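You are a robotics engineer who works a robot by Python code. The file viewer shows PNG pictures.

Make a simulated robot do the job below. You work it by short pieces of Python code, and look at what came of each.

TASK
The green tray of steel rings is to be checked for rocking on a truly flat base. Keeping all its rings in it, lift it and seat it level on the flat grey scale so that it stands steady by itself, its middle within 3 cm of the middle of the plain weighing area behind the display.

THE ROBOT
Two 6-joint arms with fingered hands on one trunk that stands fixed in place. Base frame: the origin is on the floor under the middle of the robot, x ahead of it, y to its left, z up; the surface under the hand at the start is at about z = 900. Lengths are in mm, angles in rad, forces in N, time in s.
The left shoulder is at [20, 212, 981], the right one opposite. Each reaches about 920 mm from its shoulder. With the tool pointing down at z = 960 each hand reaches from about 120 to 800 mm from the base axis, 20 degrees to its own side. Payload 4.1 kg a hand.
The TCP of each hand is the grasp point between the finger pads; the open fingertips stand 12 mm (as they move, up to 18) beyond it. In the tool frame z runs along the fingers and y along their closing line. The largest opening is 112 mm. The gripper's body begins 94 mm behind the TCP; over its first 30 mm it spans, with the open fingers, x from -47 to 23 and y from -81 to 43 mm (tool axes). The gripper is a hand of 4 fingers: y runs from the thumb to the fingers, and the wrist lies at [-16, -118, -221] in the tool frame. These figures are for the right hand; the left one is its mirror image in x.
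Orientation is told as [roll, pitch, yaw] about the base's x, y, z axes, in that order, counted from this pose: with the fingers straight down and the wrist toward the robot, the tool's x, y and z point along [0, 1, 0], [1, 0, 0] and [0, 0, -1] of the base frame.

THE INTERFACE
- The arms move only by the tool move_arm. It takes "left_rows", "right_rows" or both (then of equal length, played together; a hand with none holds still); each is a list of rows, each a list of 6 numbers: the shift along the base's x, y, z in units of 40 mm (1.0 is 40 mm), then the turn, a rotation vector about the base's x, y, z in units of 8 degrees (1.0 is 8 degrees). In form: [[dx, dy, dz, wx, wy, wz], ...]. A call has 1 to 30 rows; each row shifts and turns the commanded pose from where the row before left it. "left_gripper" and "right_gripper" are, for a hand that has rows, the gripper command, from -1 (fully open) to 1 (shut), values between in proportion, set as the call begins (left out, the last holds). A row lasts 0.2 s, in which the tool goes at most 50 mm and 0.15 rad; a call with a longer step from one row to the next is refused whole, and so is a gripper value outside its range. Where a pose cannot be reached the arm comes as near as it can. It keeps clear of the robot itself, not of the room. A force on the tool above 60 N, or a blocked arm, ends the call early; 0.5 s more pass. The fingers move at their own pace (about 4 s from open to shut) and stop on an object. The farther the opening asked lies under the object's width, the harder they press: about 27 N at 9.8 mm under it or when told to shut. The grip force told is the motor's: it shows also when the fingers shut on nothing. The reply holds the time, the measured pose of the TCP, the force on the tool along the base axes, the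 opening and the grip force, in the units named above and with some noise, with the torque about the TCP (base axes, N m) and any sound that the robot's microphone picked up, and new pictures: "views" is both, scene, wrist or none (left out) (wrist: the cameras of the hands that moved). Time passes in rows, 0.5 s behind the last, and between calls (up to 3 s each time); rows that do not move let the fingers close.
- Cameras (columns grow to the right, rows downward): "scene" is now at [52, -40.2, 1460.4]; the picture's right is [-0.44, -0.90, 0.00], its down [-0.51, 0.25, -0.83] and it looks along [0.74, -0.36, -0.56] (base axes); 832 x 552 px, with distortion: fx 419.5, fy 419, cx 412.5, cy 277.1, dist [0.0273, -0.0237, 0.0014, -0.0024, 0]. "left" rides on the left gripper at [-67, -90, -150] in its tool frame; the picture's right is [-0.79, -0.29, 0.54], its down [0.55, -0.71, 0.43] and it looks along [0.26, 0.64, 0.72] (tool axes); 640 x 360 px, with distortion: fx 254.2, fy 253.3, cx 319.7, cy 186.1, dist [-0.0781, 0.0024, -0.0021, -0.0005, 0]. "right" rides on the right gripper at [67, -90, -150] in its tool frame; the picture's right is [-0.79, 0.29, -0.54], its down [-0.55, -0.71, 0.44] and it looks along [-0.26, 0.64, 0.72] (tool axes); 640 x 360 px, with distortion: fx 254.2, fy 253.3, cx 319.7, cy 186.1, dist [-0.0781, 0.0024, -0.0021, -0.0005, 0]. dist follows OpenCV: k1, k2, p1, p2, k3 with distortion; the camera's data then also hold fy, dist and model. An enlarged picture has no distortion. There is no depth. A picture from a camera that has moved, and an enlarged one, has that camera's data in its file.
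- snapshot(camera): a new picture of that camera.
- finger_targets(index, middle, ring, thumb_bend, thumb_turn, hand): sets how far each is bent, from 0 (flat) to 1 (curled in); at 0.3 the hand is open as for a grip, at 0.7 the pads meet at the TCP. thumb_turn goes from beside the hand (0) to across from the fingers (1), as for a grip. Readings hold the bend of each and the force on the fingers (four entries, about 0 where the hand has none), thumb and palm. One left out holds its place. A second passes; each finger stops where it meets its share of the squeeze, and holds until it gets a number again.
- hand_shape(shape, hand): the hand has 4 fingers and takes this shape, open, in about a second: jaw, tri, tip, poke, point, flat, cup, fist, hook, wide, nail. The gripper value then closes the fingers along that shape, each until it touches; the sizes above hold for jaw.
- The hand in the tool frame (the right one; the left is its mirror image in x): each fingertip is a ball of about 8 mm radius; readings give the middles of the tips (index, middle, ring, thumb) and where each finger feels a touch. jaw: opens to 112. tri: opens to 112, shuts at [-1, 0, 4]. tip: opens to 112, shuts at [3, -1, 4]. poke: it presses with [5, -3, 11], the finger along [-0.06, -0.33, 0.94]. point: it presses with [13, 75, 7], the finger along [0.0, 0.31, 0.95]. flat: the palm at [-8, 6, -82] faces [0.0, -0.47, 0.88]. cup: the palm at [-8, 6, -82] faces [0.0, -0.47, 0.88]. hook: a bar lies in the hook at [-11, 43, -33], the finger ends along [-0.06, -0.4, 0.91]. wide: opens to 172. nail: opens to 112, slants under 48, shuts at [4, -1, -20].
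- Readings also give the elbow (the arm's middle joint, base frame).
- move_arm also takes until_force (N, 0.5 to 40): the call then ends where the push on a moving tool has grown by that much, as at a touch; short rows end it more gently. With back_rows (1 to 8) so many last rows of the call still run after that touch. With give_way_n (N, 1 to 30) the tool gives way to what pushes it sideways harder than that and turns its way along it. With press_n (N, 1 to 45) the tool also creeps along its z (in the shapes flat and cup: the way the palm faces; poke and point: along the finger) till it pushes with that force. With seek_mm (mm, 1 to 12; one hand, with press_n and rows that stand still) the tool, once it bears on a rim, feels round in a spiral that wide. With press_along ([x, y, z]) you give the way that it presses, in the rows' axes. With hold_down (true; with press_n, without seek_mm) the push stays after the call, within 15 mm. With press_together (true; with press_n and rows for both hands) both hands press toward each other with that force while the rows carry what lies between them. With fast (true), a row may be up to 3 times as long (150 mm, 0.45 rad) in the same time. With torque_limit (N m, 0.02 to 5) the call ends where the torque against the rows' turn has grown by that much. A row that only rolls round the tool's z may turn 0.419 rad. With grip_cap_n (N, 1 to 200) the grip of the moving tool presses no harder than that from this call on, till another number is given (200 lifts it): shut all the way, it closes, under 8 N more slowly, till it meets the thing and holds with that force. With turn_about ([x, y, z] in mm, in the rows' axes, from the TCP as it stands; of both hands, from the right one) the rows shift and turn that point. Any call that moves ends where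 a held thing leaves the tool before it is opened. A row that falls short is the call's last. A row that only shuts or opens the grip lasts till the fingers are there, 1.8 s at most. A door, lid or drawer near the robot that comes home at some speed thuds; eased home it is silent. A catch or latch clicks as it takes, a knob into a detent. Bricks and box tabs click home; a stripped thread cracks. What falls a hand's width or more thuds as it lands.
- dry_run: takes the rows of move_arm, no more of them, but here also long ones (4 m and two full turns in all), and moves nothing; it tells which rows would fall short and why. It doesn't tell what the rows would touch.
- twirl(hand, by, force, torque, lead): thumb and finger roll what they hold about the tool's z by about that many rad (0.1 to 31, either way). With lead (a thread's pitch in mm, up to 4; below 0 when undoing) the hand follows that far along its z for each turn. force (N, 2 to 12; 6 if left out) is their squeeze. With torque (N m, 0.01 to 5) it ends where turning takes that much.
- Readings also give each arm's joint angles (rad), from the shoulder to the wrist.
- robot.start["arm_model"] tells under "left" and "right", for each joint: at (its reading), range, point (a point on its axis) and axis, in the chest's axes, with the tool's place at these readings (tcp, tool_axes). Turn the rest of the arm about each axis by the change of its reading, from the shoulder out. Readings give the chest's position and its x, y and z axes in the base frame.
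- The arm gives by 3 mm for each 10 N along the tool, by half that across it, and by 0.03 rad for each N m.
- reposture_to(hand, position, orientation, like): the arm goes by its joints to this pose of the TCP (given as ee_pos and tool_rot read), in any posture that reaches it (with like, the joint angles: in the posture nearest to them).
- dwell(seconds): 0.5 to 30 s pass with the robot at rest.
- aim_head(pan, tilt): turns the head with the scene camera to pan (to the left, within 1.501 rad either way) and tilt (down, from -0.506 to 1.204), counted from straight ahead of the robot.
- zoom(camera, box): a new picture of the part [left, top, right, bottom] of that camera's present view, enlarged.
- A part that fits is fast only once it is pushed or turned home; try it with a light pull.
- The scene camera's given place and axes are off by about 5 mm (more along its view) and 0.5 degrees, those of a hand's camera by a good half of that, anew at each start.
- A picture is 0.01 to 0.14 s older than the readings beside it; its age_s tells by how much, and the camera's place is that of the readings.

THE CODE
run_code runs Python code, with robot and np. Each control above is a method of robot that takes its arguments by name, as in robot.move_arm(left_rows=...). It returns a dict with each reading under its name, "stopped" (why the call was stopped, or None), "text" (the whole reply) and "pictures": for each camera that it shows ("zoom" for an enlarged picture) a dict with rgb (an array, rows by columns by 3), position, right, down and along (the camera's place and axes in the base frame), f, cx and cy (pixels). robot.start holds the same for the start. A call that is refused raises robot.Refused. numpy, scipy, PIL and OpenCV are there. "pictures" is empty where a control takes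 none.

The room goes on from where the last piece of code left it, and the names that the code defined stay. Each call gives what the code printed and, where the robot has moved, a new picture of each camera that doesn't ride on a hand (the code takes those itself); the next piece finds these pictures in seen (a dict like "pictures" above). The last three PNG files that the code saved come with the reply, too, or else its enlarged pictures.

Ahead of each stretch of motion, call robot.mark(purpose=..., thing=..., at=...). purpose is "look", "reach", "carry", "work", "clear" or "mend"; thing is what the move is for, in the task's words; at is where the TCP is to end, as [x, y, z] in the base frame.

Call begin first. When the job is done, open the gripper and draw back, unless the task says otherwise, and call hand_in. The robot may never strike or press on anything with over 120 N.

Request:
begin()

```text
The code runs in /workdir/runs/start0.
time_s: 0.0
left_ee_pos: [388.1, -54.1, 1172.3]
left_tool_rot: [-0.001, -0.003, -0.525]
left_ft_force: [0.3, 0.2, 0.1]
left_ft_torque: [-0.02, -0.01, 0.04]
left_width: 111.8
left_gripper_force: 0.1
left_shape: jaw
left_bend: [0.3, 0.3, 0.3, 0.3, 0.97]
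left_finger forces: [0.0, 0.1, 0.0, 0.1, 0.1, 0.0]
left_fingertips: [[-12.7, 63.0, 3.2], [11.0, 63.7, 3.8], [34.2, 63.9, 0.0], [0.2, -63.9, 2.1]]
left_joint angles: [-0.991, 0.262, 0.0, 1.644, -0.545, 0.977, 0.618]
left_elbow: [90.9, 226.4, 1347.2]
right_ee_pos: [344.6, -391.9, 1229.6]
right_tool_rot: [-0.001, -0.001, -0.524]
right_ft_force: [-0.3, -0.4, -0.4]
right_ft_torque: [0.0, 0.0, 0.02]
right_width: 111.9
right_gripper_force: 0.0
right_shape: jaw
right_bend: [0.3, 0.3, 0.3, 0.3, 0.97]
right_finger forces: [0.0, 0.0, 0.0, 0.0, 0.1, 0.0]
right_fingertips: [[11.7, 63.1, 4.5], [-11.4, 64.0, 3.5], [-33.8, 64.2, -0.1], [-0.7, -63.9, 2.4]]
right_joint angles: [-0.358, -0.244, 0.0, 1.679, -0.803, 1.367, 0.806]
right_elbow: [-31.6, -356.9, 1318.3]
chest position: [0.3, -0.1, 981.1]
chest axes: [[1.0, 0.0, 0.0], [0.0, 1.0, 0.0], [0.0, 0.0, 1.0]]
head pan, tilt: [-0.456, 0.6]
at 0 s; pictures: scene
```

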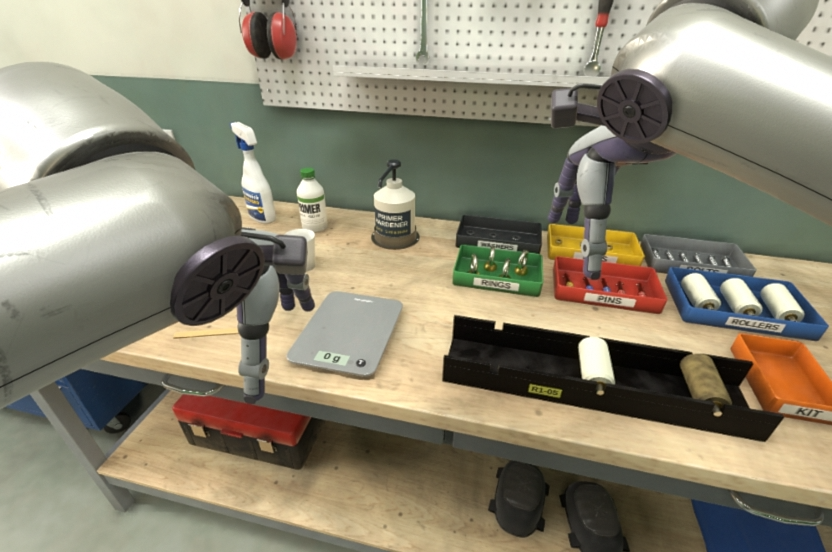

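```python
print(robot.start.keys())
print(robot.start['arm_model'])
p=robot.start['pictures']['scene']
print({k:v for k,v in p.items() if k!='rgb'})
z1=robot.zoom(camera='scene',box=[430,210,570,310])
z2=robot.zoom(camera='scene',box=[270,275,420,390])
for z in (z1,z2):
    print({k:(v if k!='rgb' else v.shape) for k,v in z['pictures']['zoom'].items()})
```

```text
dict_keys(['stopped', 'text', 'time_s', 'left_ee_pos', 'left_tool_rot', 'left_ft_force', 'left_ft_torque', 'left_width', 'left_gripper_force', 'left_shape', 'left_bend', 'left_finger forces', 'left_fingertips', 'left_joint angles', 'left_elbow', 'right_ee_pos', 'right_tool_rot', 'right_ft_force', 'right_ft_torque', 'right_width', 'right_gripper_force', 'right_shape', 'right_bend', 'right_finger forces', 'right_fingertips', 'right_joint angles', 'right_elbow', 'chest position', 'chest axes', 'head pan, tilt', 'pictures', 'arm_model'])
{'left': {'at': [-0.991, 0.2625, 0.0, 1.6441, -0.54472, 0.97704, 0.61767], 'range': [[-2.25147, 2.25147], [-1.46608, 2.05949], [0.0, 0.0], [0.03491, 2.56563], [-2.86234, 2.86234], [-2.00713, 2.00713], [-3.00197, 3.00197]], 'point': [[20.0, 156.6, -151.4], [20.0, 211.9, 0.0], [35.9, 226.1, 109.6], [92.2, 228.5, 366.6], [145.2, 154.0, 398.8], [294.6, 20.4, 413.1], [331.0, -0.8, 357.3]], 'axis': [[0.0, 0.3429, 0.9394], [0.8366, 0.5146, -0.1879], [0.0, 0.0, 0.0], [0.8366, 0.5146, -0.1879], [-0.5173, 0.855, 0.0388], [0.8091, 0.4737, 0.3478], [-0.5207, 0.3033, 0.7981]], 'slides': [False, False, False, False, False, False, False], 'tcp': [388.6, -53.6, 191.9], 'tool_axes': [[0.5017, 0.8651, -0.0014], [0.8651, -0.5017, 0.0009], [0.0001, -0.0017, -1.0]]}, 'right': {'at': [-0.35814, -0.24435, 0.0, 1.67918, -0.80233, 1.36712, 0.80599], 'range': [[-2.25147, 2.25147], [-1.46608, 2.05949], [0.0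, 0.0], [0.03491, 2.56563], [-2.86234, 2.86234], [-2.00713, 2.00713], [-3.00197, 3.00197]], 'point': [[20.0, -156.6, -151.4], [20.0, -211.9, 0.0], [-5.3, -258.0, 98.5], [-31.3, -356.8, 340.9], [47.4, -345.7, 396.3], [234.1, -347.8, 470.5], [270.6, -368.9, 414.6]], 'axis': [[0.0, 0.3429, -0.9394], [-0.3506, 0.8797, 0.3211], [0.0, 0.0, 0.0], [-0.3506, 0.8797, 0.3211], [0.9279, 0.2798, 0.2465], [-0.1524, 0.8878, -0.4342], [0.5209, -0.3012, -0.7987]], 'slides': [False, False, False, False, False, False, False], 'tcp': [344.7, -392.7, 249.2], 'tool_axes': [[0.5005, 0.8657, 0.0], [0.8657, -0.5005, -0.0001], [-0.0001, 0.0, -1.0]]}}
{'position': array([  52. ,  -40.2, 1460.4]), 'right': array([-0.44 , -0.898,  0.   ]), 'down': array([-0.5071,  0.2484, -0.8253]), 'along': array([ 0.7411, -0.3631, -0.5647]), 'f': 419.5, 'cx': 412.5, 'cy': 277.1, 'fy': 419.0, 'dist': array([ 0.0273, -0.0237,  0.0014, -0.0024,  0.    ]), 'model': 'radial', 'age_s': 0.032}
{'position': array([  52. ,  -40.2, 1460.4]), 'right': array([-0.44 , -0.898,  0.   ]), 'down': array([-0.5071,  0.2484, -0.8253]), 'along': array([ 0.7411, -0.3631, -0.5647]), 'f': 2306.0, 'cx': -64.8, 'cy': 369.3, 'age_s': 0.032, 'rgb': (550, 832, 3)}
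{'position': array([  52. ,  -40.2, 1460.4]), 'right': array([-0.44 , -0.898,  0.   ]), 'down': array([-0.5071,  0.2484, -0.8253]), 'along': array([ 0.7411, -0.3631, -0.5647]), 'f': 2009.8, 'cx': 737.3, 'cy': 10.3, 'age_s': 0.032, 'rgb': (550, 832, 3)}
at 0 s; pictures: 002_zoom.png, 003_zoom.png
```

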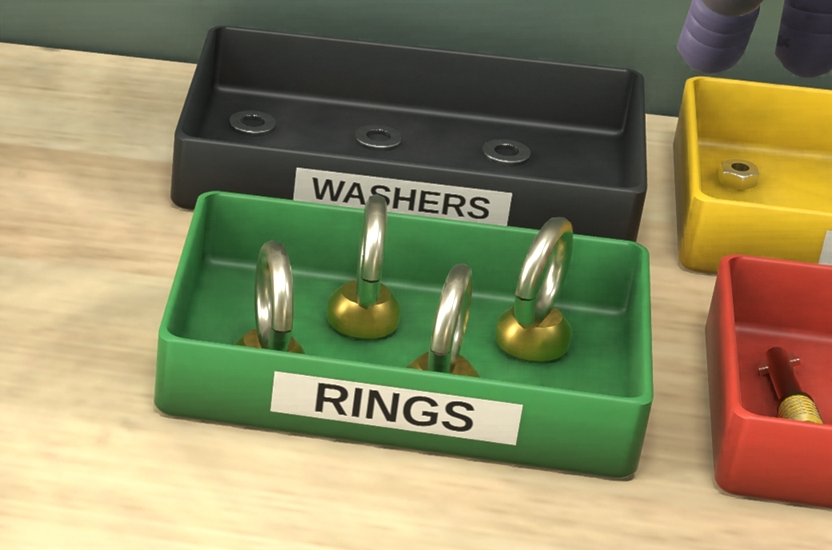

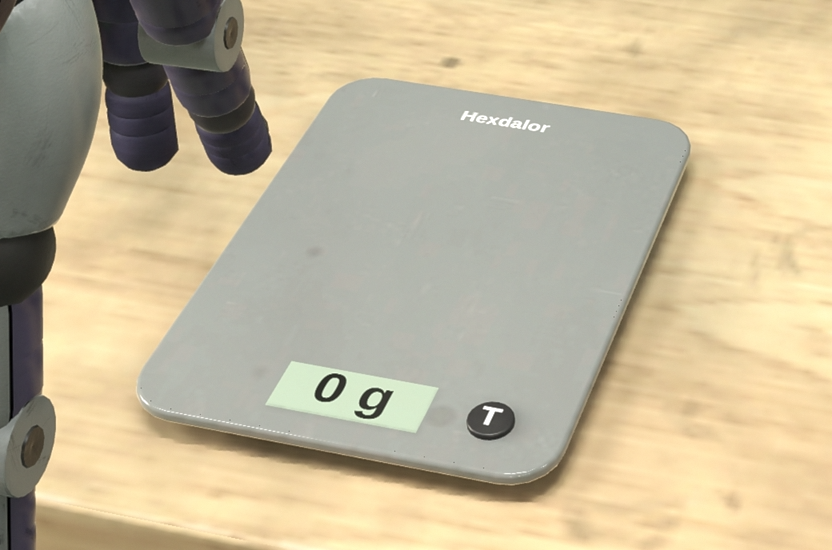

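```python
import cv2
from PIL import Image
Z1=z1['pictures']['zoom'];Z2=z2['pictures']['zoom'];S0=p
def ray(c,u,v):
    if 'dist' in c and c.get('dist') is not None:
        K=np.array([[c['f'],0,c['cx']],[0,c.get('fy',c['f']),c['cy']],[0,0,1]])
        x,y=cv2.undistortPoints(np.array([[[u,v]]],float),K,np.array(c['dist'],float))[0,0]
    else:
        x=(u-c['cx'])/c['f'];y=(v-c['cy'])/c.get('fy',c['f'])
    d=np.array(c['along'])+x*np.array(c['right'])+y*np.array(c['down'])
    return np.array(c['position'],float),d/np.linalg.norm(d)
def onz(c,u,v,z):
    o,d=ray(c,u,v);return o+d*(z-o[2])/d[2]
def proj(c,P):
    q=np.array(P,float)-c['position'];X=np.array([q@c['right'],q@c['down'],q@c['along']])
    K=np.array([[c['f'],0,c['cx']],[0,c.get('fy',c['f']),c['cy']],[0,0,1]])
    return cv2.projectPoints(X.reshape(1,1,3),np.zeros(3),np.zeros(3),K,np.array(c.get('dist',np.zeros(5)),float))[0][0,0]
def tri(*obs):
    A=np.zeros((3,3));b=np.zeros(3);R=[]
    for c,u,v in obs:
        o,d=ray(c,u,v);M=np.eye(3)-np.outer(d,d);A+=M;b+=M@o;R.append((o,M))
    P=np.linalg.solve(A,b);return P,[round(float(np.linalg.norm(M@(P-o))),1) for o,M in R]
np.set_printoptions(precision=1,suppress=True)
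L0=robot.snapshot(camera='left')['pictures']['left'];R0=robot.snapshot(camera='right')['pictures']['right']
for n,c in(('L0',L0),('R0',R0)):
    Image.fromarray(c['rgb']).resize((1280,720),Image.LANCZOS).save(n+'.png')
    print({k:v for k,v in c.items() if k!='rgb'})
for uv in [(160,412),(632,477)]:print(onz(Z1,*uv,900))
for uv in [(160,335),(650,402),(648,243),(201,191)]:print(onz(Z1,*uv,935))
for uv in [(125,408),(545,485),(698,125),(352,73)]:print(onz(Z2,*uv,915))
```

```text
{'position': array([ 277.3,  -66.7, 1322.5]), 'right': array([-0.6, -0.5, -0.5]), 'down': array([-0.3,  0.8, -0.4]), 'along': array([ 0.7, -0.1, -0.7]), 'f': 254.2, 'cx': 319.7, 'cy': 186.1, 'fy': 253.3, 'dist': array([-0.1,  0. , -0. , -0. ,  0. ]), 'model': 'radial', 'age_s': 0.046}
{'position': array([ 300.2, -290.9, 1380.7]), 'right': array([-0.1, -0.8,  0.5]), 'down': array([-0.9, -0.1, -0.4]), 'along': array([ 0.4, -0.5, -0.7]), 'f': 254.2, 'cx': 319.7, 'cy': 186.1, 'fy': 253.3, 'dist': array([-0.1,  0. , -0. , -0. ,  0. ]), 'model': 'radial', 'age_s': 0.042}
[ 717.6 -471.2  900. ]
[ 595.  -618.8  900. ]
[ 723.2 -472.3  935. ]
[ 596.6 -621.7  935. ]
[ 692.1 -701.9  935. ]
[ 817.3 -549.8  935. ]
[632.5 -70.4 915. ]
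[ 528.3 -197.1  915. ]
[ 694.5 -335.6  915. ]
[ 799.9 -209.4  915. ]
at 0 s; pictures: L0.png, R0.png
```

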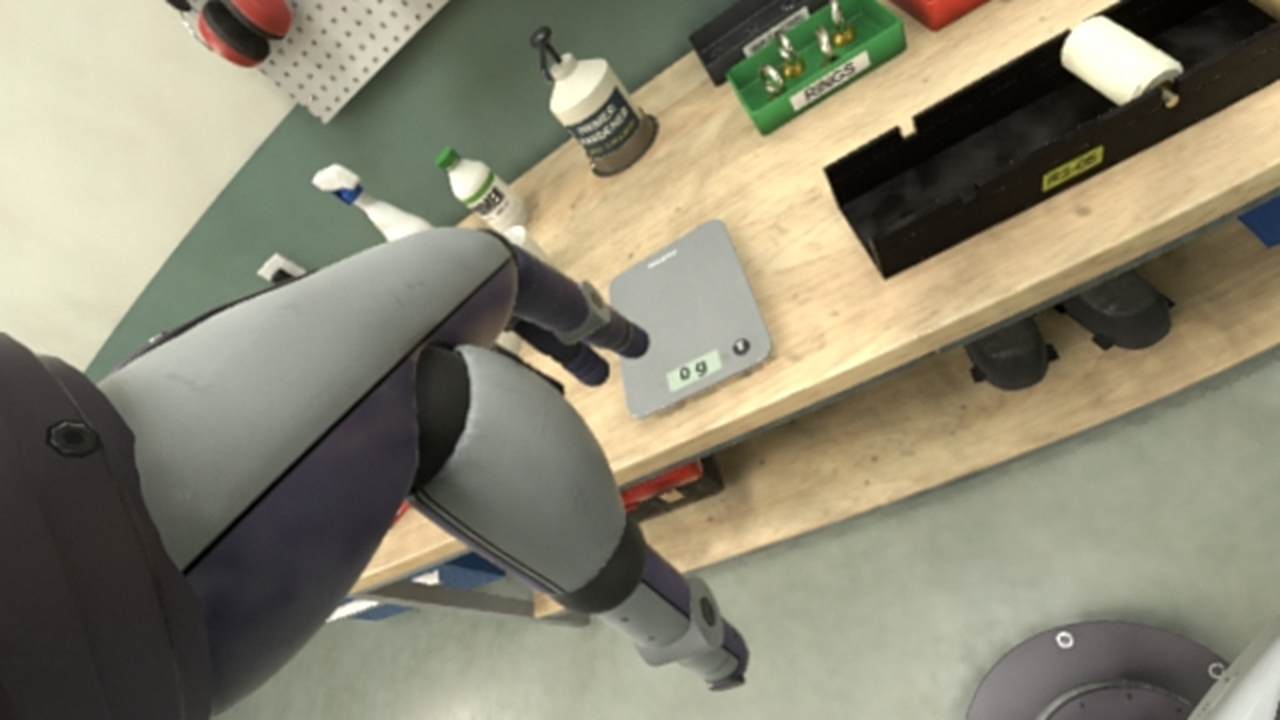

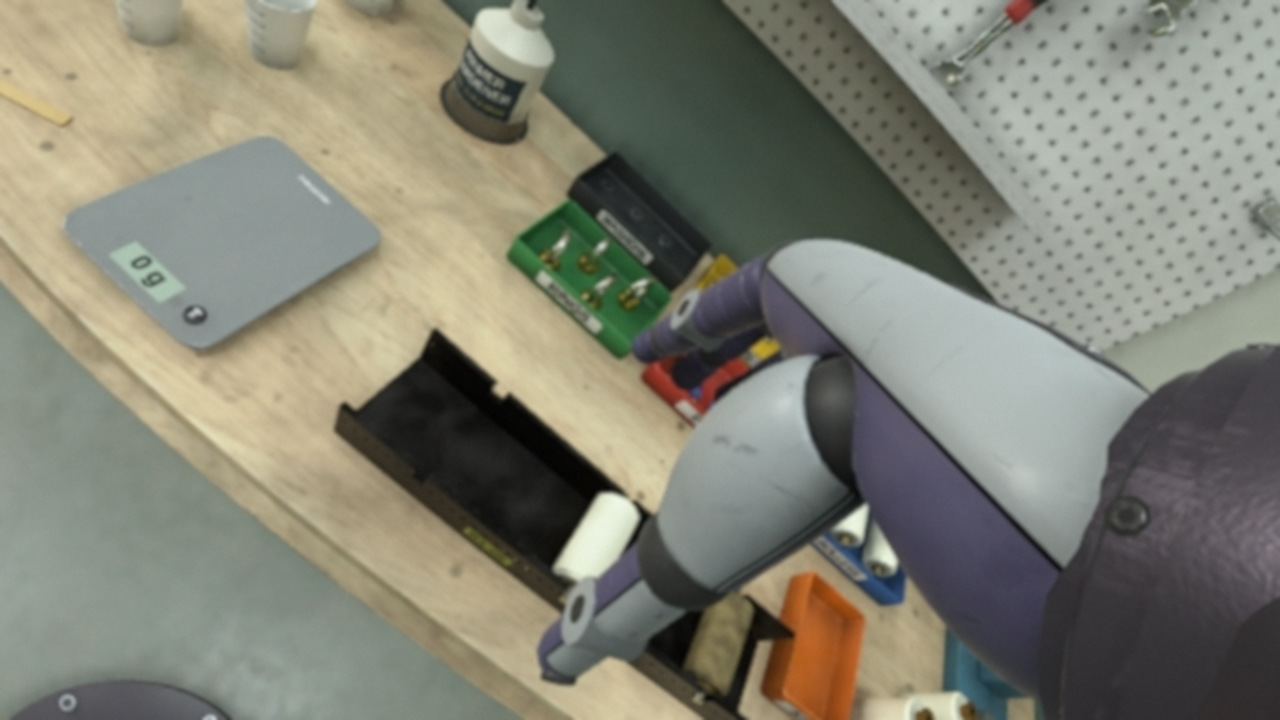

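```python
ZR=robot.zoom(camera='right',box=[235,65,385,195])['pictures']['zoom']
ZL=robot.zoom(camera='left',box=[335,0,475,85])['pictures']['zoom']
ZRs=robot.zoom(camera='right',box=[20,55,200,185])['pictures']['zoom']
for c in (ZR,ZL,ZRs):print(c['rgb'].shape,c['f'],c['cx'],c['cy'])
```

```text
(358, 640, 3) 682.1 346.7 333.9
(358, 640, 3) 915.4 -11.7 727.3
(358, 640, 3) 581.8 871.4 358.5
at 0 s; pictures: 006_zoom.png, 007_zoom.png, 008_zoom.png
```

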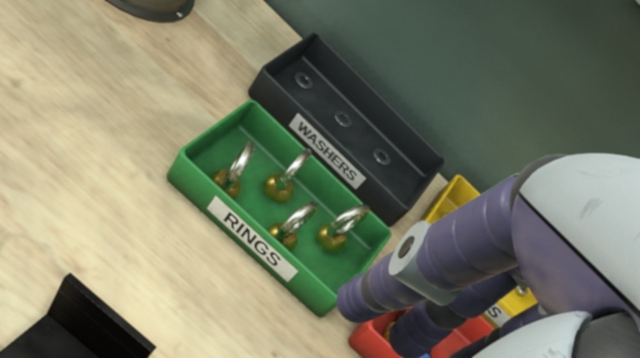

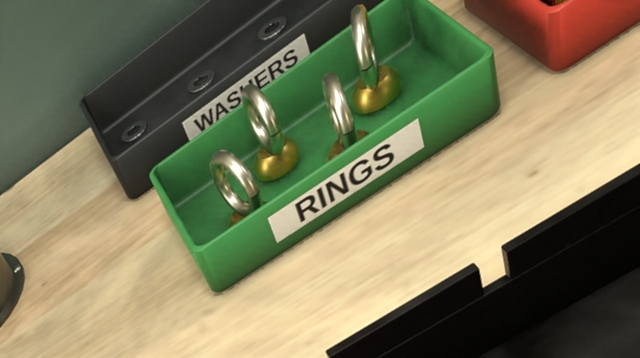

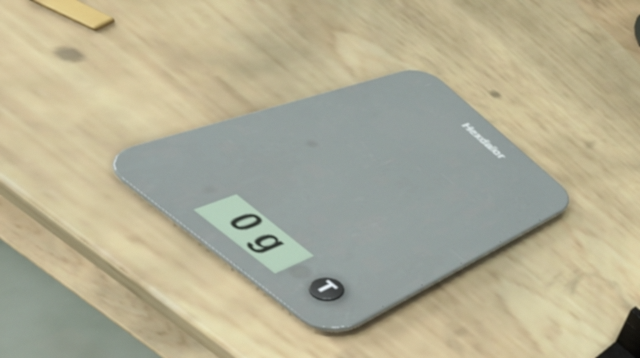

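```python
pts={
'lab TL':[(Z1,274,371),(ZR,215,196),(ZL,267,218)],
'lab TR':[(Z1,523,403),(ZR,299,271),(ZL,418,119)],
'lab BR':[(Z1,517,446),(ZR,288,283),(ZL,424,148)],
'lab BL':[(Z1,271,412),(ZR,206,209),(ZL,277,243)],
'rim FL':[(Z1,163,334),(ZR,181,150),(ZL,195,251)],
'rim BL':[(Z1,204,193),(ZR,252,100),(ZL,151,173)],
'rim FR':[(Z1,649,400),(ZL,493,53)],
'rim BR':[(Z1,646,245),(ZR,391,232)],
'bot FL':[(Z1,160,410),(ZR,168,179),(ZL,215,292)],
'bot FR':[(Z1,630,476),(ZR,322,316),(ZL,499,110)],
'wlab TR':[(Z1,512,193),(ZR,366,179),(ZL,304,34)],
'wlab TL':[(Z1,297,168),(ZR,298,113),(ZL,182,123)],
'w rim FL':[(Z1,177,137),(ZR,263,68),(ZL,112,157)],
'w rim BL':[(Z1,213,28),(ZR,314,34),(ZL,82,98)],
'w bot FL':[(Z1,174,204),(ZR,249,93),(ZL,131,198)],
'ring1 top':[(Z1,273,241),(ZR,250,143),(ZL,220,151)],
'ring2 top':[(Z1,376,195),(ZR,309,150),(ZL,250,86)],
'ring3 top':[(Z1,462,264),(ZR,315,204),(ZL,330,74)],
'ring4 top':[(Z1,560,218),(ZR,366,208),(ZL,358,5)],
'T':[(Z2,491,417),(ZRs,327,288),(L0,741/2,346/2)],
'disp TL':[(Z2,292,361),(ZRs,237,194),(L0,667/2,371/2)],
'disp TR':[(Z2,439,387),(ZRs,314,255),(L0,717/2,349/2)],
'disp BR':[(Z2,417,432),(ZRs,275,273),(L0,722/2,368/2)],
'disp BL':[(Z2,265,405),(ZRs,194,209),(L0,671/2,392/2)],
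'hex':[(Z2,506,122),(ZRs,483,141),(L0,662/2,259/2)],
}
T={}
for k,o in pts.items():
    T[k],e=tri(*o);print(k,T[k],e)
ZLs=robot.zoom(camera='left',box=[280,100,410,220])['pictures']['zoom']
Z3=robot.zoom(camera='scene',box=[420,290,660,440])['pictures']['zoom']
Z4=robot.zoom(camera='scene',box=[320,20,640,260])['pictures']['zoom']
```

```text
lab TL [ 687.6 -508.   931.6] [3.7, 1.3, 2.9]
lab TR [ 624.9 -585.6  930.8] [3.6, 1.6, 2.1]
lab BR [ 624.3 -585.5  910.2] [3.6, 1.5, 2.5]
lab BL [ 687.3 -508.   911.4] [3.6, 1.1, 2.9]
rim FL [ 725.4 -477.   935.9] [3.1, 0.8, 2.4]
rim BL [ 817.4 -554.5  936.3] [4.0, 1.6, 2.9]
rim FR [ 586.9 -610.   948.3] [2.1, 2.1]
rim BR [ 707.9 -718.6  920.7] [0.8, 0.8]
bot FL [ 725.1 -478.6  897.2] [3.6, 2.1, 3.7]
bot FR [ 598.9 -624.7  900.1] [4.4, 1.9, 2.7]
wlab TR [ 761.8 -686.2  932.2] [4.5, 2.3, 3.0]
wlab TL [ 827.7 -612.1  930.6] [4.5, 1.7, 3.3]
w rim FL [ 864.2 -568.9  940.7] [5.8, 2.2, 4.3]
w rim BL [ 948.2 -640.7  944.7] [5.5, 2.7, 4.1]
w bot FL [ 871.3 -574.   898.6] [5.2, 2.1, 4.3]
ring1 top [ 723.6 -527.6  968.7] [4.0, 1.7, 2.4]
ring2 top [ 742.1 -593.3  964.3] [4.4, 2.2, 2.3]
ring3 top [ 677.7 -589.9  965.5] [3.7, 1.9, 2.1]
ring4 top [ 688.  -647.5  967.7] [4.1, 2.2, 2.8]
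T [ 566.9 -192.6  916.4] [1.6, 0.2, 1.5]
disp TL [ 630.1 -135.7  915.8] [2.8, 0.2, 3.0]
disp TR [ 592.4 -181.   914.1] [1.6, 0.3, 1.6]
disp BR [ 574.1 -165.4  914. ] [0.9, 0.1, 0.9]
disp BL [ 613.3 -119.3  913.3] [1.4, 0.2, 1.5]
hex [ 737.9 -262.1  913.8] [1.9, 0.7, 2.3]
at 0 s; pictures: 009_zoom.png, 010_zoom.png, 011_zoom.png
```

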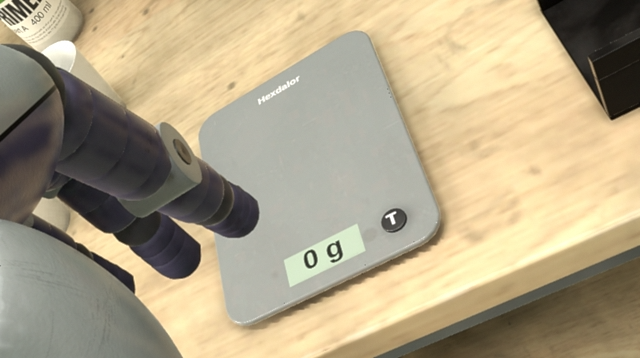

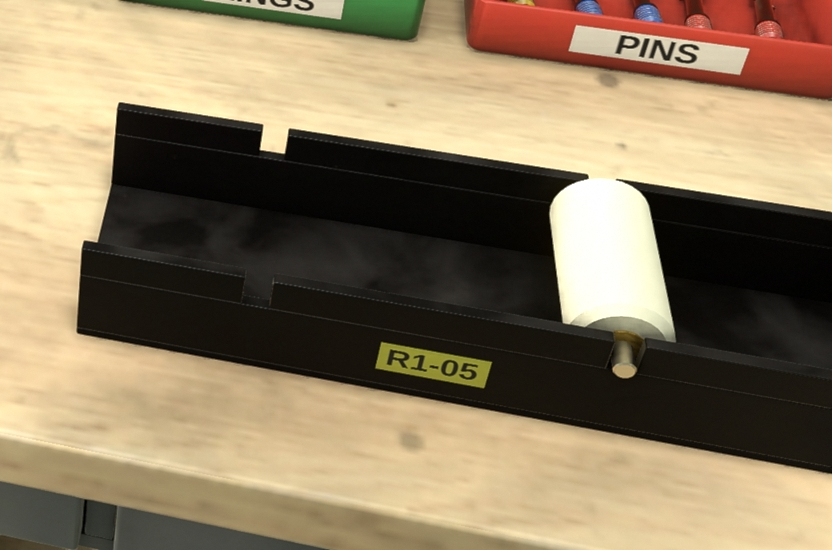

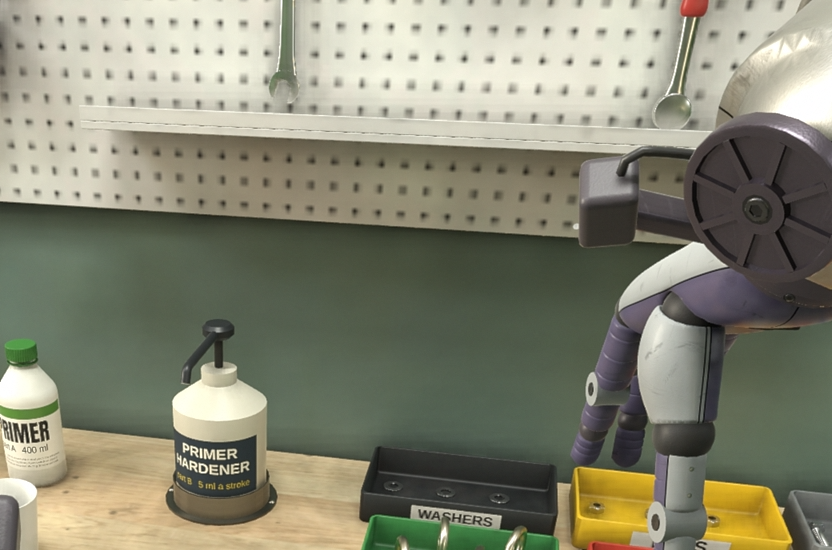

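```python
from scipy.spatial.transform import Rotation as Rot
B=np.array([[0,1,0],[1,0,0],[0,0,-1.]]).T
def Rof(rpy): return Rot.from_euler('xyz',rpy)
st=robot.start
p0=np.array(st['right_ee_pos']);r0=Rof(st['right_tool_rot'])
def row(pa,ra,pb,rb): return list((np.array(pb)-pa)/40)+list((rb*ra.inv()).as_rotvec()/np.radians(8))
yaw=np.radians(-39.5)
for z in (920,1000):
  for t in (0,4,8,12):
    r1=Rof([0,-np.radians(t),yaw])
    d=robot.dry_run(right_rows=[row(p0,r0,[710,-587,z],r1)])
    print(z,t,(r1.as_matrix()@B)[:,2]*100,d['text'])
```

```text
920 0 [   0.    0. -100.] right hand would fall short: row 1 (row 1: the arm is stretched; short by 32.0 mm and 0.017 rad; no clear posture reaches the last pose from here; it does with the tool turned by [-0.332, -0.401, 0.0] rad about the base axes)
right fingertips at the last pose, as now bent (base frame): [[766.0, -619.0, 916.0], [752.0, -637.0, 916.0], [738.0, -655.0, 920.0], [661.0, -547.0, 918.0]]
920 4 [  5.4  -4.4 -99.8] right hand would fall short: row 1 (row 1: the arm is stretched; short by 5.0 mm and 0.0 rad; no clear posture reaches the last pose from here; it does with the tool turned by [0.017, -0.262, 0.017] rad about the base axes)
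right fingertips at the last pose, as now bent (base frame): [[766.0, -619.0, 921.0], [753.0, -637.0, 921.0], [738.0, -655.0, 925.0], [661.0, -547.0, 914.0]]
920 8 [ 10.7  -8.9 -99. ] every row is in reach
right fingertips at the last pose, as now bent (base frame): [[766.0, -619.0, 925.0], [752.0, -637.0, 925.0], [737.0, -654.0, 929.0], [661.0, -548.0, 909.0]]
920 12 [ 16.  -13.2 -97.8] every row is in reach
right fingertips at the last pose, as now bent (base frame): [[766.0, -618.0, 929.0], [752.0, -637.0, 929.0], [737.0, -654.0, 933.0], [662.0, -548.0, 905.0]]
1000 0 [   0.    0. -100.] right hand would fall short: row 1 (row 1: the arm is stretched; short by 67.0 mm and 0.017 rad; no clear posture reaches the last pose from here; it does with the tool turned by [0.052, -0.524, 0.0] rad about the base axes)
right fingertips at the last pose, as now bent (base frame): [[766.0, -619.0, 996.0], [752.0, -637.0, 996.0], [738.0, -655.0, 1000.0], [661.0, -547.0, 998.0]]
1000 4 [  5.4  -4.4 -99.8] right hand would fall short: row 1 (row 1: the arm is stretched; short by 41.0 mm and 0.017 rad; no clear posture reaches the last pose from here; it does with the tool turned by [-0.332, -0.401, 0.0] rad about the base axes)
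right fingertips at the last pose, as now bent (base frame): [[766.0, -619.0, 1001.0], [753.0, -637.0, 1001.0], [738.0, -655.0, 1005.0], [661.0, -547.0, 994.0]]
1000 8 [ 10.7  -8.9 -99. ] right hand would fall short: row 1 (row 1: the arm is stretched; short by 13.0 mm and 0.0 rad; no clear posture reaches the last pose from here; it does with the tool turned by [-0.175, -0.209, 0.0] rad about the base axes)
right fingertips at the last pose, as now bent (base frame): [[766.0, -619.0, 1005.0], [752.0, -637.0, 1005.0], [737.0, -654.0, 1009.0], [661.0, -548.0, 989.0]]
1000 12 [ 16.  -13.2 -97.8] every row is in reach
right fingertips at the last pose, as now bent (base frame): [[766.0, -618.0, 1009.0], [752.0, -637.0, 1009.0], [737.0, -654.0, 1013.0], [662.0, -548.0, 985.0]]
at 0 s; pictures: scene
```

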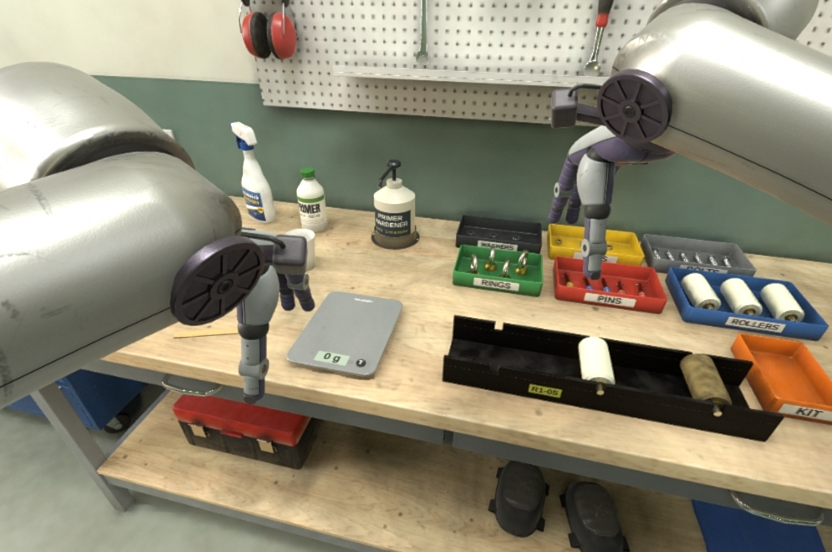

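```python
from scipy.optimize import least_squares
AM=st['arm_model'];CH=np.array(st['chest position'])
def fk(q,side='right'):
    m=AM[side];R=np.eye(3);t=np.zeros(3);P=[]
    for i in range(7):
        a=np.array(m['axis'][i]);pt=np.array(m['point'][i]);P.append(R@pt+t+CH)
        Ri=Rot.from_rotvec(a*(q[i]-m['at'][i])).as_matrix()
        t=R@(pt-Ri@pt)+t;R=R@Ri
    return R@np.array(m['tcp'])+t+CH,R@np.array(m['tool_axes']).T,np.array(P)
def ik(pos,r,q0,side='right'):
    Rt=r.as_matrix()@B;idx=[0,1,3,4,5,6];rg=np.array(AM[side]['range'])[idx]
    def f(x):
        q=np.zeros(7);q[idx]=x;pp,R,_=fk(q,side)
        return np.r_[pp-pos,300*Rot.from_matrix(R@Rt.T).as_rotvec()]
    s=least_squares(f,np.array(q0)[idx],bounds=(rg[:,0],rg[:,1]));q=np.zeros(7);q[idx]=s.x
    return q,np.linalg.norm(s.fun)
np.set_printoptions(precision=2,suppress=True)
for pos,t in [([710,-587,918],6),([710,-587,918],7),([710,-587,918],8),([710,-587,950],7),([690,-540,970],7),([682,-216,970],7),([682,-216,932],7)]:
    q,e=ik(np.array(pos),Rof([0,-np.radians(t),yaw]),st['right_joint angles'])
    print(pos,t,q,round(e,1));print(fk(q)[2][3:].round().tolist())
print(fk(st['left_joint angles'],'left')[2].round())
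r1=Rof([0,-np.radians(7),yaw])
W=[[710,-587,918],[705,-582,950],[690,-540,970],[682,-216,970],[682,-216,932],[682,-216,1060]]
rows=[row(p0,r0,W[0],r1)]+[row(np.array(a),r1,b,r1) for a,b in zip(W,W[1:])]
print(robot.dry_run(right_rows=rows)['text'])
U=np.array([np.sin(yaw),-np.cos(yaw),0]);V=np.array([np.cos(yaw),np.sin(yaw),0])
def uv(P): return np.array([P@U,P@V,P[2]])
for k in T: print(k,uv(T[k]))
print('outer rim edges')
for nm,c,L in [('Z1',Z1,{'front':[(200,344),(600,400)],'back':[(250,194),(620,240)],'left':[(195,205),(163,320)],'right':[(650,260),(653,385)]}),
  ('ZR',ZR,{'front':[(195,166),(320,282)],'back':[(270,113),(380,220)],'left':[(190,142),(242,104)]}),
  ('ZL',ZL,{'front':[(220,240),(470,72)],'back':[(170,158),(330,42)],'left':[(153,183),(188,244)],'right':[(440,9),(485,43)]})]:
    for k,l in L.items(): print(nm,k,[uv(onz(c,*a,937)).round(1)[:2].tolist() for a in l])
print('scale')
for nm,c,L in [('Z2',Z2,{'front':[(200,422),(480,473)],'back':[(400,80),(640,115)],'left':[(320,110),(150,362)],'right':[(683,170),(565,445)]}),
  ('ZRs',ZRs,{'front':[(130,186),(300,318)],'back':[(445,84),(555,178)],'left':[(150,143),(380,77)],'right':[(550,217),(370,319)]})]:
    for k,l in L.items(): print(nm,k,[uv(onz(c,*a,914)).round(1)[:2].tolist() for a in l])
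print('chan',uv(tri((Z3,119,103),(ZR,70,275),(L0,824/2,168/2))[0]))
```

```text
[710, -587, 918] 6 [ 0.31  0.97  0.    0.68 -0.77  0.74  0.64] 0.0
[[332.0, -368.0, 1116.0], [420.0, -404.0, 1134.0], [591.0, -510.0, 1126.0], [628.0, -541.0, 1075.0]]
[710, -587, 918] 7 [ 0.31  0.94  0.    0.77 -0.83  0.68  0.72] 0.0
[[326.0, -371.0, 1126.0], [415.0, -406.0, 1139.0], [588.0, -508.0, 1123.0], [626.0, -539.0, 1073.0]]
[710, -587, 918] 8 [ 0.32  0.91  0.    0.84 -0.89  0.63  0.79] 0.0
[[321.0, -374.0, 1134.0], [411.0, -408.0, 1142.0], [585.0, -506.0, 1121.0], [624.0, -537.0, 1071.0]]
[710, -587, 950] 7 [ 0.29  0.97  0.    0.57 -0.72  0.81  0.57] 0.0
[[335.0, -362.0, 1117.0], [420.0, -399.0, 1145.0], [588.0, -508.0, 1155.0], [626.0, -539.0, 1105.0]]
[690, -540, 970] 7 [ 0.24  0.74  0.    1.08 -0.98  0.67  0.93] 0.0
[[291.0, -359.0, 1194.0], [384.0, -384.0, 1199.0], [568.0, -461.0, 1175.0], [606.0, -492.0, 1125.0]]
[682, -216, 970] 7 [-0.28  0.73  0.    1.5  -1.31  0.95  1.72] 0.0
[[285.0, -228.0, 1244.0], [375.0, -195.0, 1228.0], [560.0, -137.0, 1175.0], [598.0, -168.0, 1125.0]]
[682, -216, 932] 7 [-0.24  0.76  0.    1.57 -1.4   0.9   1.83] 0.0
[[295.0, -231.0, 1234.0], [382.0, -199.0, 1208.0], [560.0, -137.0, 1137.0], [598.0, -168.0, 1087.0]]
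[[  20.  156.  830.]
 [  20.  212.  981.]
 [  36.  226. 1091.]
 [  92.  229. 1348.]
 [ 145.  154. 1380.]
 [ 295.   21. 1394.]
 [ 331.   -1. 1339.]]
every row is in reach
right fingertips at the last pose, as now bent (base frame): [[738.0, -248.0, 1064.0], [724.0, -266.0, 1064.0], [709.0, -283.0, 1068.0], [633.0, -176.0, 1050.0]]
lab TL [-45.43 853.68 931.61]
lab TR [ 54.38 854.65 930.84]
lab BR [ 54.64 854.14 910.23]
lab BL [-45.19 853.42 911.36]
rim FL [-93.39 863.17 935.93]
rim BL [-92.09 983.41 936.26]
rim FR [ 97.39 840.84 948.31]
rim BR [ 104.17 1003.33  920.73]
bot FL [-91.92 863.99 897.22]
bot FR [101.13 859.49 900.15]
wlab TR [  44.91 1024.3   932.18]
wlab TL [ -54.23 1028.02  930.59]
w rim FL [-110.78 1028.71  940.7 ]
w rim BL [-108.75 1139.13  944.7 ]
w bot FL [-111.29 1037.38  898.58]
ring1 top [-53.12 893.91 968.75]
ring2 top [-14.24 949.96 964.29]
ring3 top [ 24.12 898.18 965.49]
ring4 top [ 62.04 942.71 967.74]
T [-211.97  560.    916.42]
disp TL [-296.05  572.51  915.82]
disp TR [-237.17  572.27  914.15]
disp BR [-237.52  548.21  913.98]
disp BL [-298.01  549.15  913.26]
hex [-267.14  736.13  913.79]
outer rim edges
Z1 front [[-78.3, 852.7], [80.7, 849.7]]
Z1 back [[-73.3, 979.3], [89.1, 976.8]]
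Z1 left [[-96.2, 963.8], [-95.7, 866.9]]
Z1 right [[101.6, 962.6], [101.2, 865.2]]
ZR front [[-74.2, 859.8], [76.5, 857.7]]
ZR back [[-69.6, 988.2], [85.7, 984.5]]
ZR left [[-93.5, 878.1], [-93.2, 968.0]]
ZL front [[-75.8, 859.9], [89.8, 859.4]]
ZL back [[-74.5, 989.5], [51.6, 989.5]]
ZL left [[-93.5, 973.9], [-94.1, 877.9]]
ZL right [[107.2, 939.8], [106.7, 876.5]]
scale
Z2 front [[-318.1, 533.6], [-208.8, 533.9]]
Z2 back [[-324.3, 751.7], [-210.2, 751.7]]
Z2 left [[-350.9, 722.0], [-350.8, 558.1]]
Z2 right [[-181.6, 718.4], [-183.1, 554.0]]
ZRs front [[-325.9, 536.8], [-203.5, 535.9]]
ZRs back [[-326.6, 754.9], [-208.9, 756.1]]
ZRs left [[-349.7, 564.3], [-349.6, 716.9]]
ZRs right [[-180.5, 720.9], [-180.5, 562.1]]
chan [-64.58 678.56 958.14]
at 0 s; pictures: scene
```

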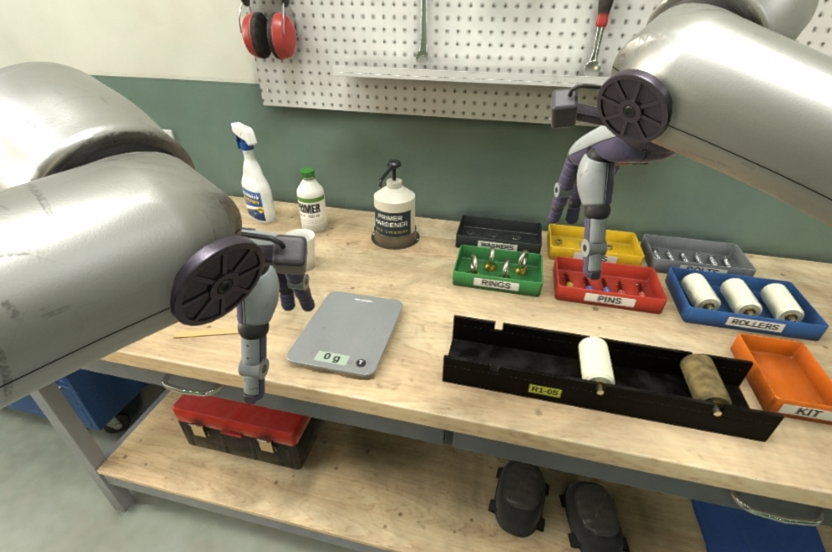

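```python
from scipy.interpolate import PchipInterpolator
def W_(u,v,z): return u*U+v*V+np.array([0,0,z])
def RT(t,y=-39.5,r=0): return Rof(np.radians([r,-t,y]))
cmd={'p':p0.copy(),'r':r0}
def path(wps,n,start=None,ease=True):
    s=start or cmd
    P=np.array([s['p']]+[w[0] for w in wps]);Rv=np.array([np.zeros(3)]+[(w[1]*s['r'].inv()).as_rotvec() for w in wps])
    d=np.r_[0,np.cumsum(np.linalg.norm(np.diff(P,axis=0),axis=1)+100*np.linalg.norm(np.diff(Rv,axis=0),axis=1))];d/=d[-1]
    t=np.linspace(0,1,n+1);e=(0.5-0.5*np.cos(np.pi*t))*0.85+0.15*t if ease else t
    PP=PchipInterpolator(d,P)(e);RR=[Rot.from_rotvec(x)*s['r'] for x in PchipInterpolator(d,Rv)(e)]
    return [[float(x) for x in row(PP[i],RR[i],PP[i+1],RR[i+1])] for i in range(n)],{'p':PP[-1],'r':RR[-1]},PP
def show(o):
    pp=np.array(o['right_ee_pos']);R=Rof(o['right_tool_rot']).as_matrix()@B
    print('stopped',o['stopped'],'t',o['time_s'],'tcp',pp,'uv',uv(pp),'rot',np.degrees(o['right_tool_rot']))
    for k in o:
        if k.startswith('right_') and k not in('right_ee_pos','right_tool_rot'):print(' ',k,o[k])
    print('  tips uv',[uv(pp+R@np.array(t)).round(1).tolist() for t in o['right_fingertips']])
    for k in o:
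        if 'sound' in k: print(k,o[k])
pre=W_(0,908,975)
rows,end,PP=path([(W_(20,810,1075),RT(9,-38)),(pre,RT(9,-40))],16)
d=robot.dry_run(right_rows=rows);print(d['text'],np.abs(np.linalg.norm(np.array(rows)[:,:3],axis=1)).max()*40)
if 'every row' in d['text']:
    robot.mark(purpose='reach',thing='green tray of steel rings',at=[float(x) for x in W_(0,921,916)])
    o=robot.hand_shape(shape='wide',hand='right');show(o)
    o=robot.move_arm(right_rows=rows,right_gripper=-0.74,views='wrist');cmd=end;show(o)
    R1=o['pictures']['right'];Image.fromarray(R1['rgb']).resize((1280,720),Image.LANCZOS).save('R1.png')
    Z5=robot.zoom(camera='scene',box=[420,190,580,310])['pictures']['zoom'];Image.fromarray(Z5['rgb']).save('Z5.png')
```

```text
every row is in reach
right fingertips at the last pose, as now bent (base frame): [[757.0, -609.0, 981.0], [743.0, -628.0, 981.0], [727.0, -645.0, 985.0], [653.0, -538.0, 963.0]] 43.8912964001875
stopped None t 0.9 tcp [ 344.6 -391.8 1229.6] uv [  83.13  515.12 1229.6 ] rot [ -0.06  -0.06 -30.02]
  right_ft_force [0.8, -0.2, -0.4]
  right_ft_torque [-0.02, -0.02, 0.0]
  right_width 170.2
  right_gripper_force 0.1
  right_shape wide
  right_bend [0.13, 0.16, 0.13, 0.0, 1.0]
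  right_finger forces [0.1, 0.0, 0.0, 0.1, 0.0, 0.0]
  right_fingertips [[15.3, 91.8, -17.3], [-11.4, 90.7, -15.7], [-37.1, 90.3, -20.6], [1.9, -92.5, -17.0]]
  right_joint angles [-0.358, -0.244, 0.0, 1.679, -0.803, 1.367, 0.806]
  right_elbow [-31.6, -356.9, 1318.3]
  tips uv [[52.9, 603.1, 1247.0], [79.4, 606.4, 1245.4], [104.8, 610.3, 1250.3], [96.5, 423.5, 1246.5]]
stopped None t 4.5 tcp [ 701.2 -577.8  973.7] uv [ -0.17 908.59 973.7 ] rot [  0.06  -9.   -40.11]
  right_ft_force [0.8, 0.1, -0.1]
  right_ft_torque [0.0, -0.02, 0.07]
  right_width 149.5
  right_gripper_force 0.0
  right_shape wide
  right_bend [0.2, 0.21, 0.19, 0.0, 1.0]
  right_finger forces [0.0, 0.1, 0.0, 0.1, 0.0, 0.0]
  right_fingertips [[14.5, 81.7, -9.5], [-10.7, 81.8, -8.4], [-36.0, 83.1, -12.6], [0.3, -83.2, -9.0]]
  right_joint angles [0.276, 0.829, 0.0, 0.852, -0.878, 0.703, 0.771]
  right_elbow [307.3, -364.8, 1163.7]
  tips uv [[-13.8, 987.9, 995.9], [11.4, 988.0, 994.8], [36.7, 988.3, 999.1], [-1.3, 825.0, 969.6]]
at 4 s; pictures: scene, R1.png, Z5.png
```

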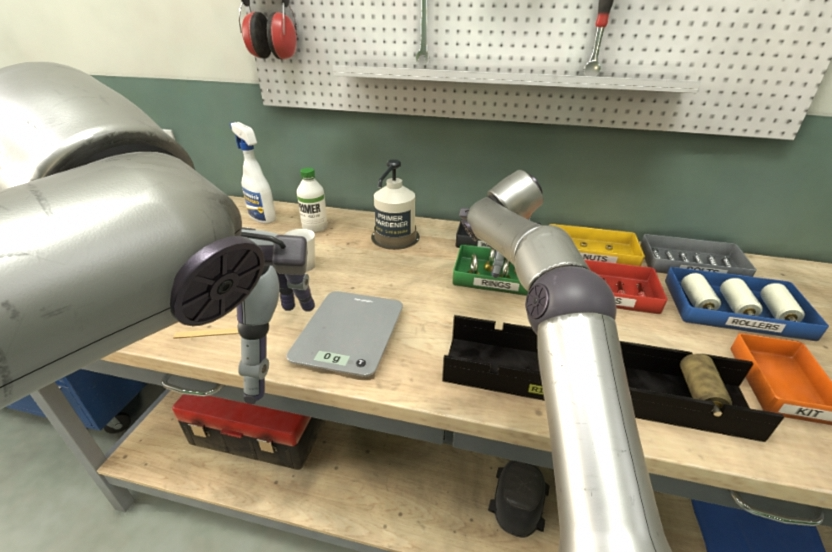

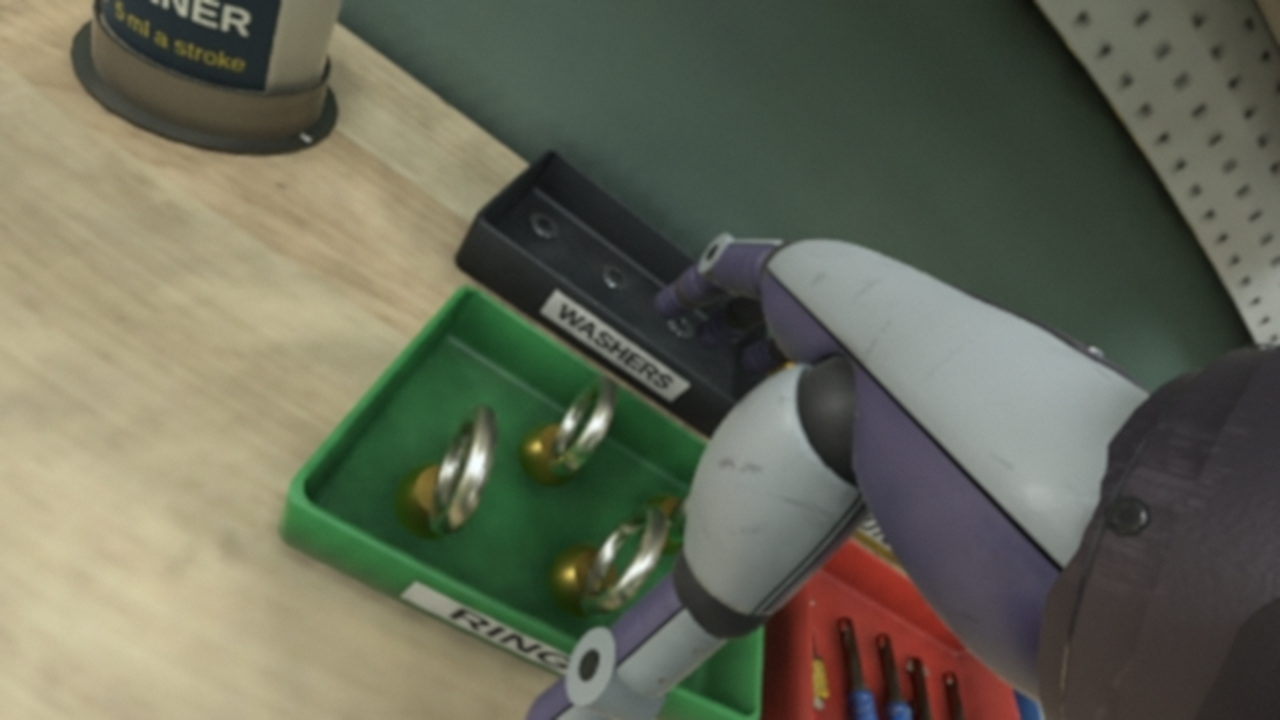

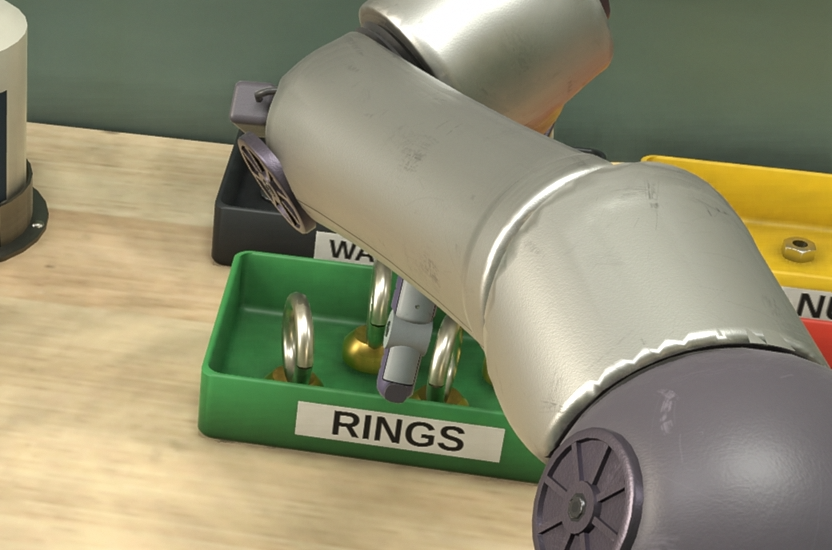

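```python
new={'lab TL':(416,582),'lab BL':(401,597),'rim FL':(292,492),'rim BL':(466,286),'bot FL':(283,537),'wlab TL':(557,290),'wlab TR':(692,385),'w rim FL':(479,216),'w rim BL':(553,150),'w bot FL':(457,262)}
for k,(a,b) in new.items():
    P,e=tri(*pts[k],(R1,a/2,b/2));P2,e2=tri(pts[k][1],(R1,a/2,b/2));print(k,uv(P),e,uv(P2),e2)
for z in (937,940,943):
    print(z)
    for k,l in {'front':[(320,523),(560,651),(730,719)],'back':[(490,294),(700,436)],'left':[(300,474),(450,298)],'right':[(763,640),(762,700)],'wfront':[(490,222),(730,400)]}.items():
        print(' ',k,[uv(onz(R1,a/2,b/2,z)).round(1)[:2].tolist() for a,b in l])
print('bot',[uv(onz(R1,a/2,b/2,900)).round(1) for a,b in[(300,551),(390,596)]])
print('thumb proj',proj(Z5,W_(-1.3,825,969.6)),'index in R1',proj(R1,W_(-13.8,987.9,995.9))*2)
Z6=robot.zoom(camera='right',box=[120,110,400,360])['pictures']['zoom']
Image.fromarray(Z6['rgb']).resize((1280,716),Image.LANCZOS).save('Z6.png')
```

```text
lab TL [-45.23 860.24 926.98] [3.9, 1.1, 3.4, 1.5] [-44.68 861.79 924.46] [0.9, 0.9]
lab BL [-44.97 860.33 906.24] [3.7, 1.2, 3.4, 1.6] [-44.56 861.76 903.7 ] [1.1, 1.1]
rim FL [-93.29 865.65 934.14] [3.2, 0.1, 2.6, 1.1] [-92.85 865.87 934.06] [0.6, 0.6]
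rim BL [-92.47 989.78 932.9 ] [4.4, 0.9, 3.1, 1.6] [ -94.13 1002.43  922.83] [0.7, 0.7]
bot FL [-91.56 864.59 896.72] [3.8, 1.7, 3.8, 1.3] [-90.43 865.23 894.92] [0.1, 0.1]
wlab TL [ -54.13 1034.06  928.01] [5.3, 0.9, 3.0, 2.7] [ -53.43 1035.11  928.43] [1.6, 1.6]
wlab TR [  45.59 1030.34  929.79] [5.5, 1.7, 2.6, 3.1] [  47.27 1033.71  928.69] [1.9, 1.9]
w rim FL [-111.19 1036.01  937.46] [6.6, 1.2, 4.2, 2.7] [-108.42 1027.72  944.51] [1.6, 1.6]
w rim BL [-108.13 1138.77  945.88] [6.6, 2.2, 3.1, 3.1] [-103.73 1123.3   955.55] [1.0, 1.0]
w bot FL [-111.78 1045.47  894.24] [5.7, 1.5, 4.5, 2.1] [-116.07 1071.41  873.47] [1.0, 1.0]
937
  front [[-79.7, 860.6], [9.1, 857.7], [88.3, 859.9]]
  back [[-80.6, 992.5], [53.9, 991.5]]
  left [[-93.4, 871.0], [-93.5, 974.7]]
  right [[105.1, 898.1], [105.6, 872.3]]
  wfront [[-104.5, 1042.5], [72.9, 1035.8]]
940
  front [[-79.4, 859.5], [7.8, 856.7], [85.6, 858.8]]
  back [[-80.3, 989.1], [51.8, 988.1]]
  left [[-93.0, 869.7], [-93.0, 971.6]]
  right [[102.1, 896.3], [102.6, 871.0]]
  wfront [[-103.9, 1038.2], [70.4, 1031.7]]
943
  front [[-79.2, 858.4], [6.5, 855.7], [82.9, 857.7]]
  back [[-80.1, 985.7], [49.7, 984.8]]
  left [[-92.5, 868.4], [-92.6, 968.5]]
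  right [[99.1, 894.6], [99.6, 869.7]]
  wfront [[-103.2, 1033.9], [68.0, 1027.6]]
bot [array([-82.4, 862.1, 900. ]), array([-46.8, 862.1, 900. ])]
thumb proj [398.52 373.66] index in R1 [668.77 302.53]
at 4 s; pictures: Z6.png
```

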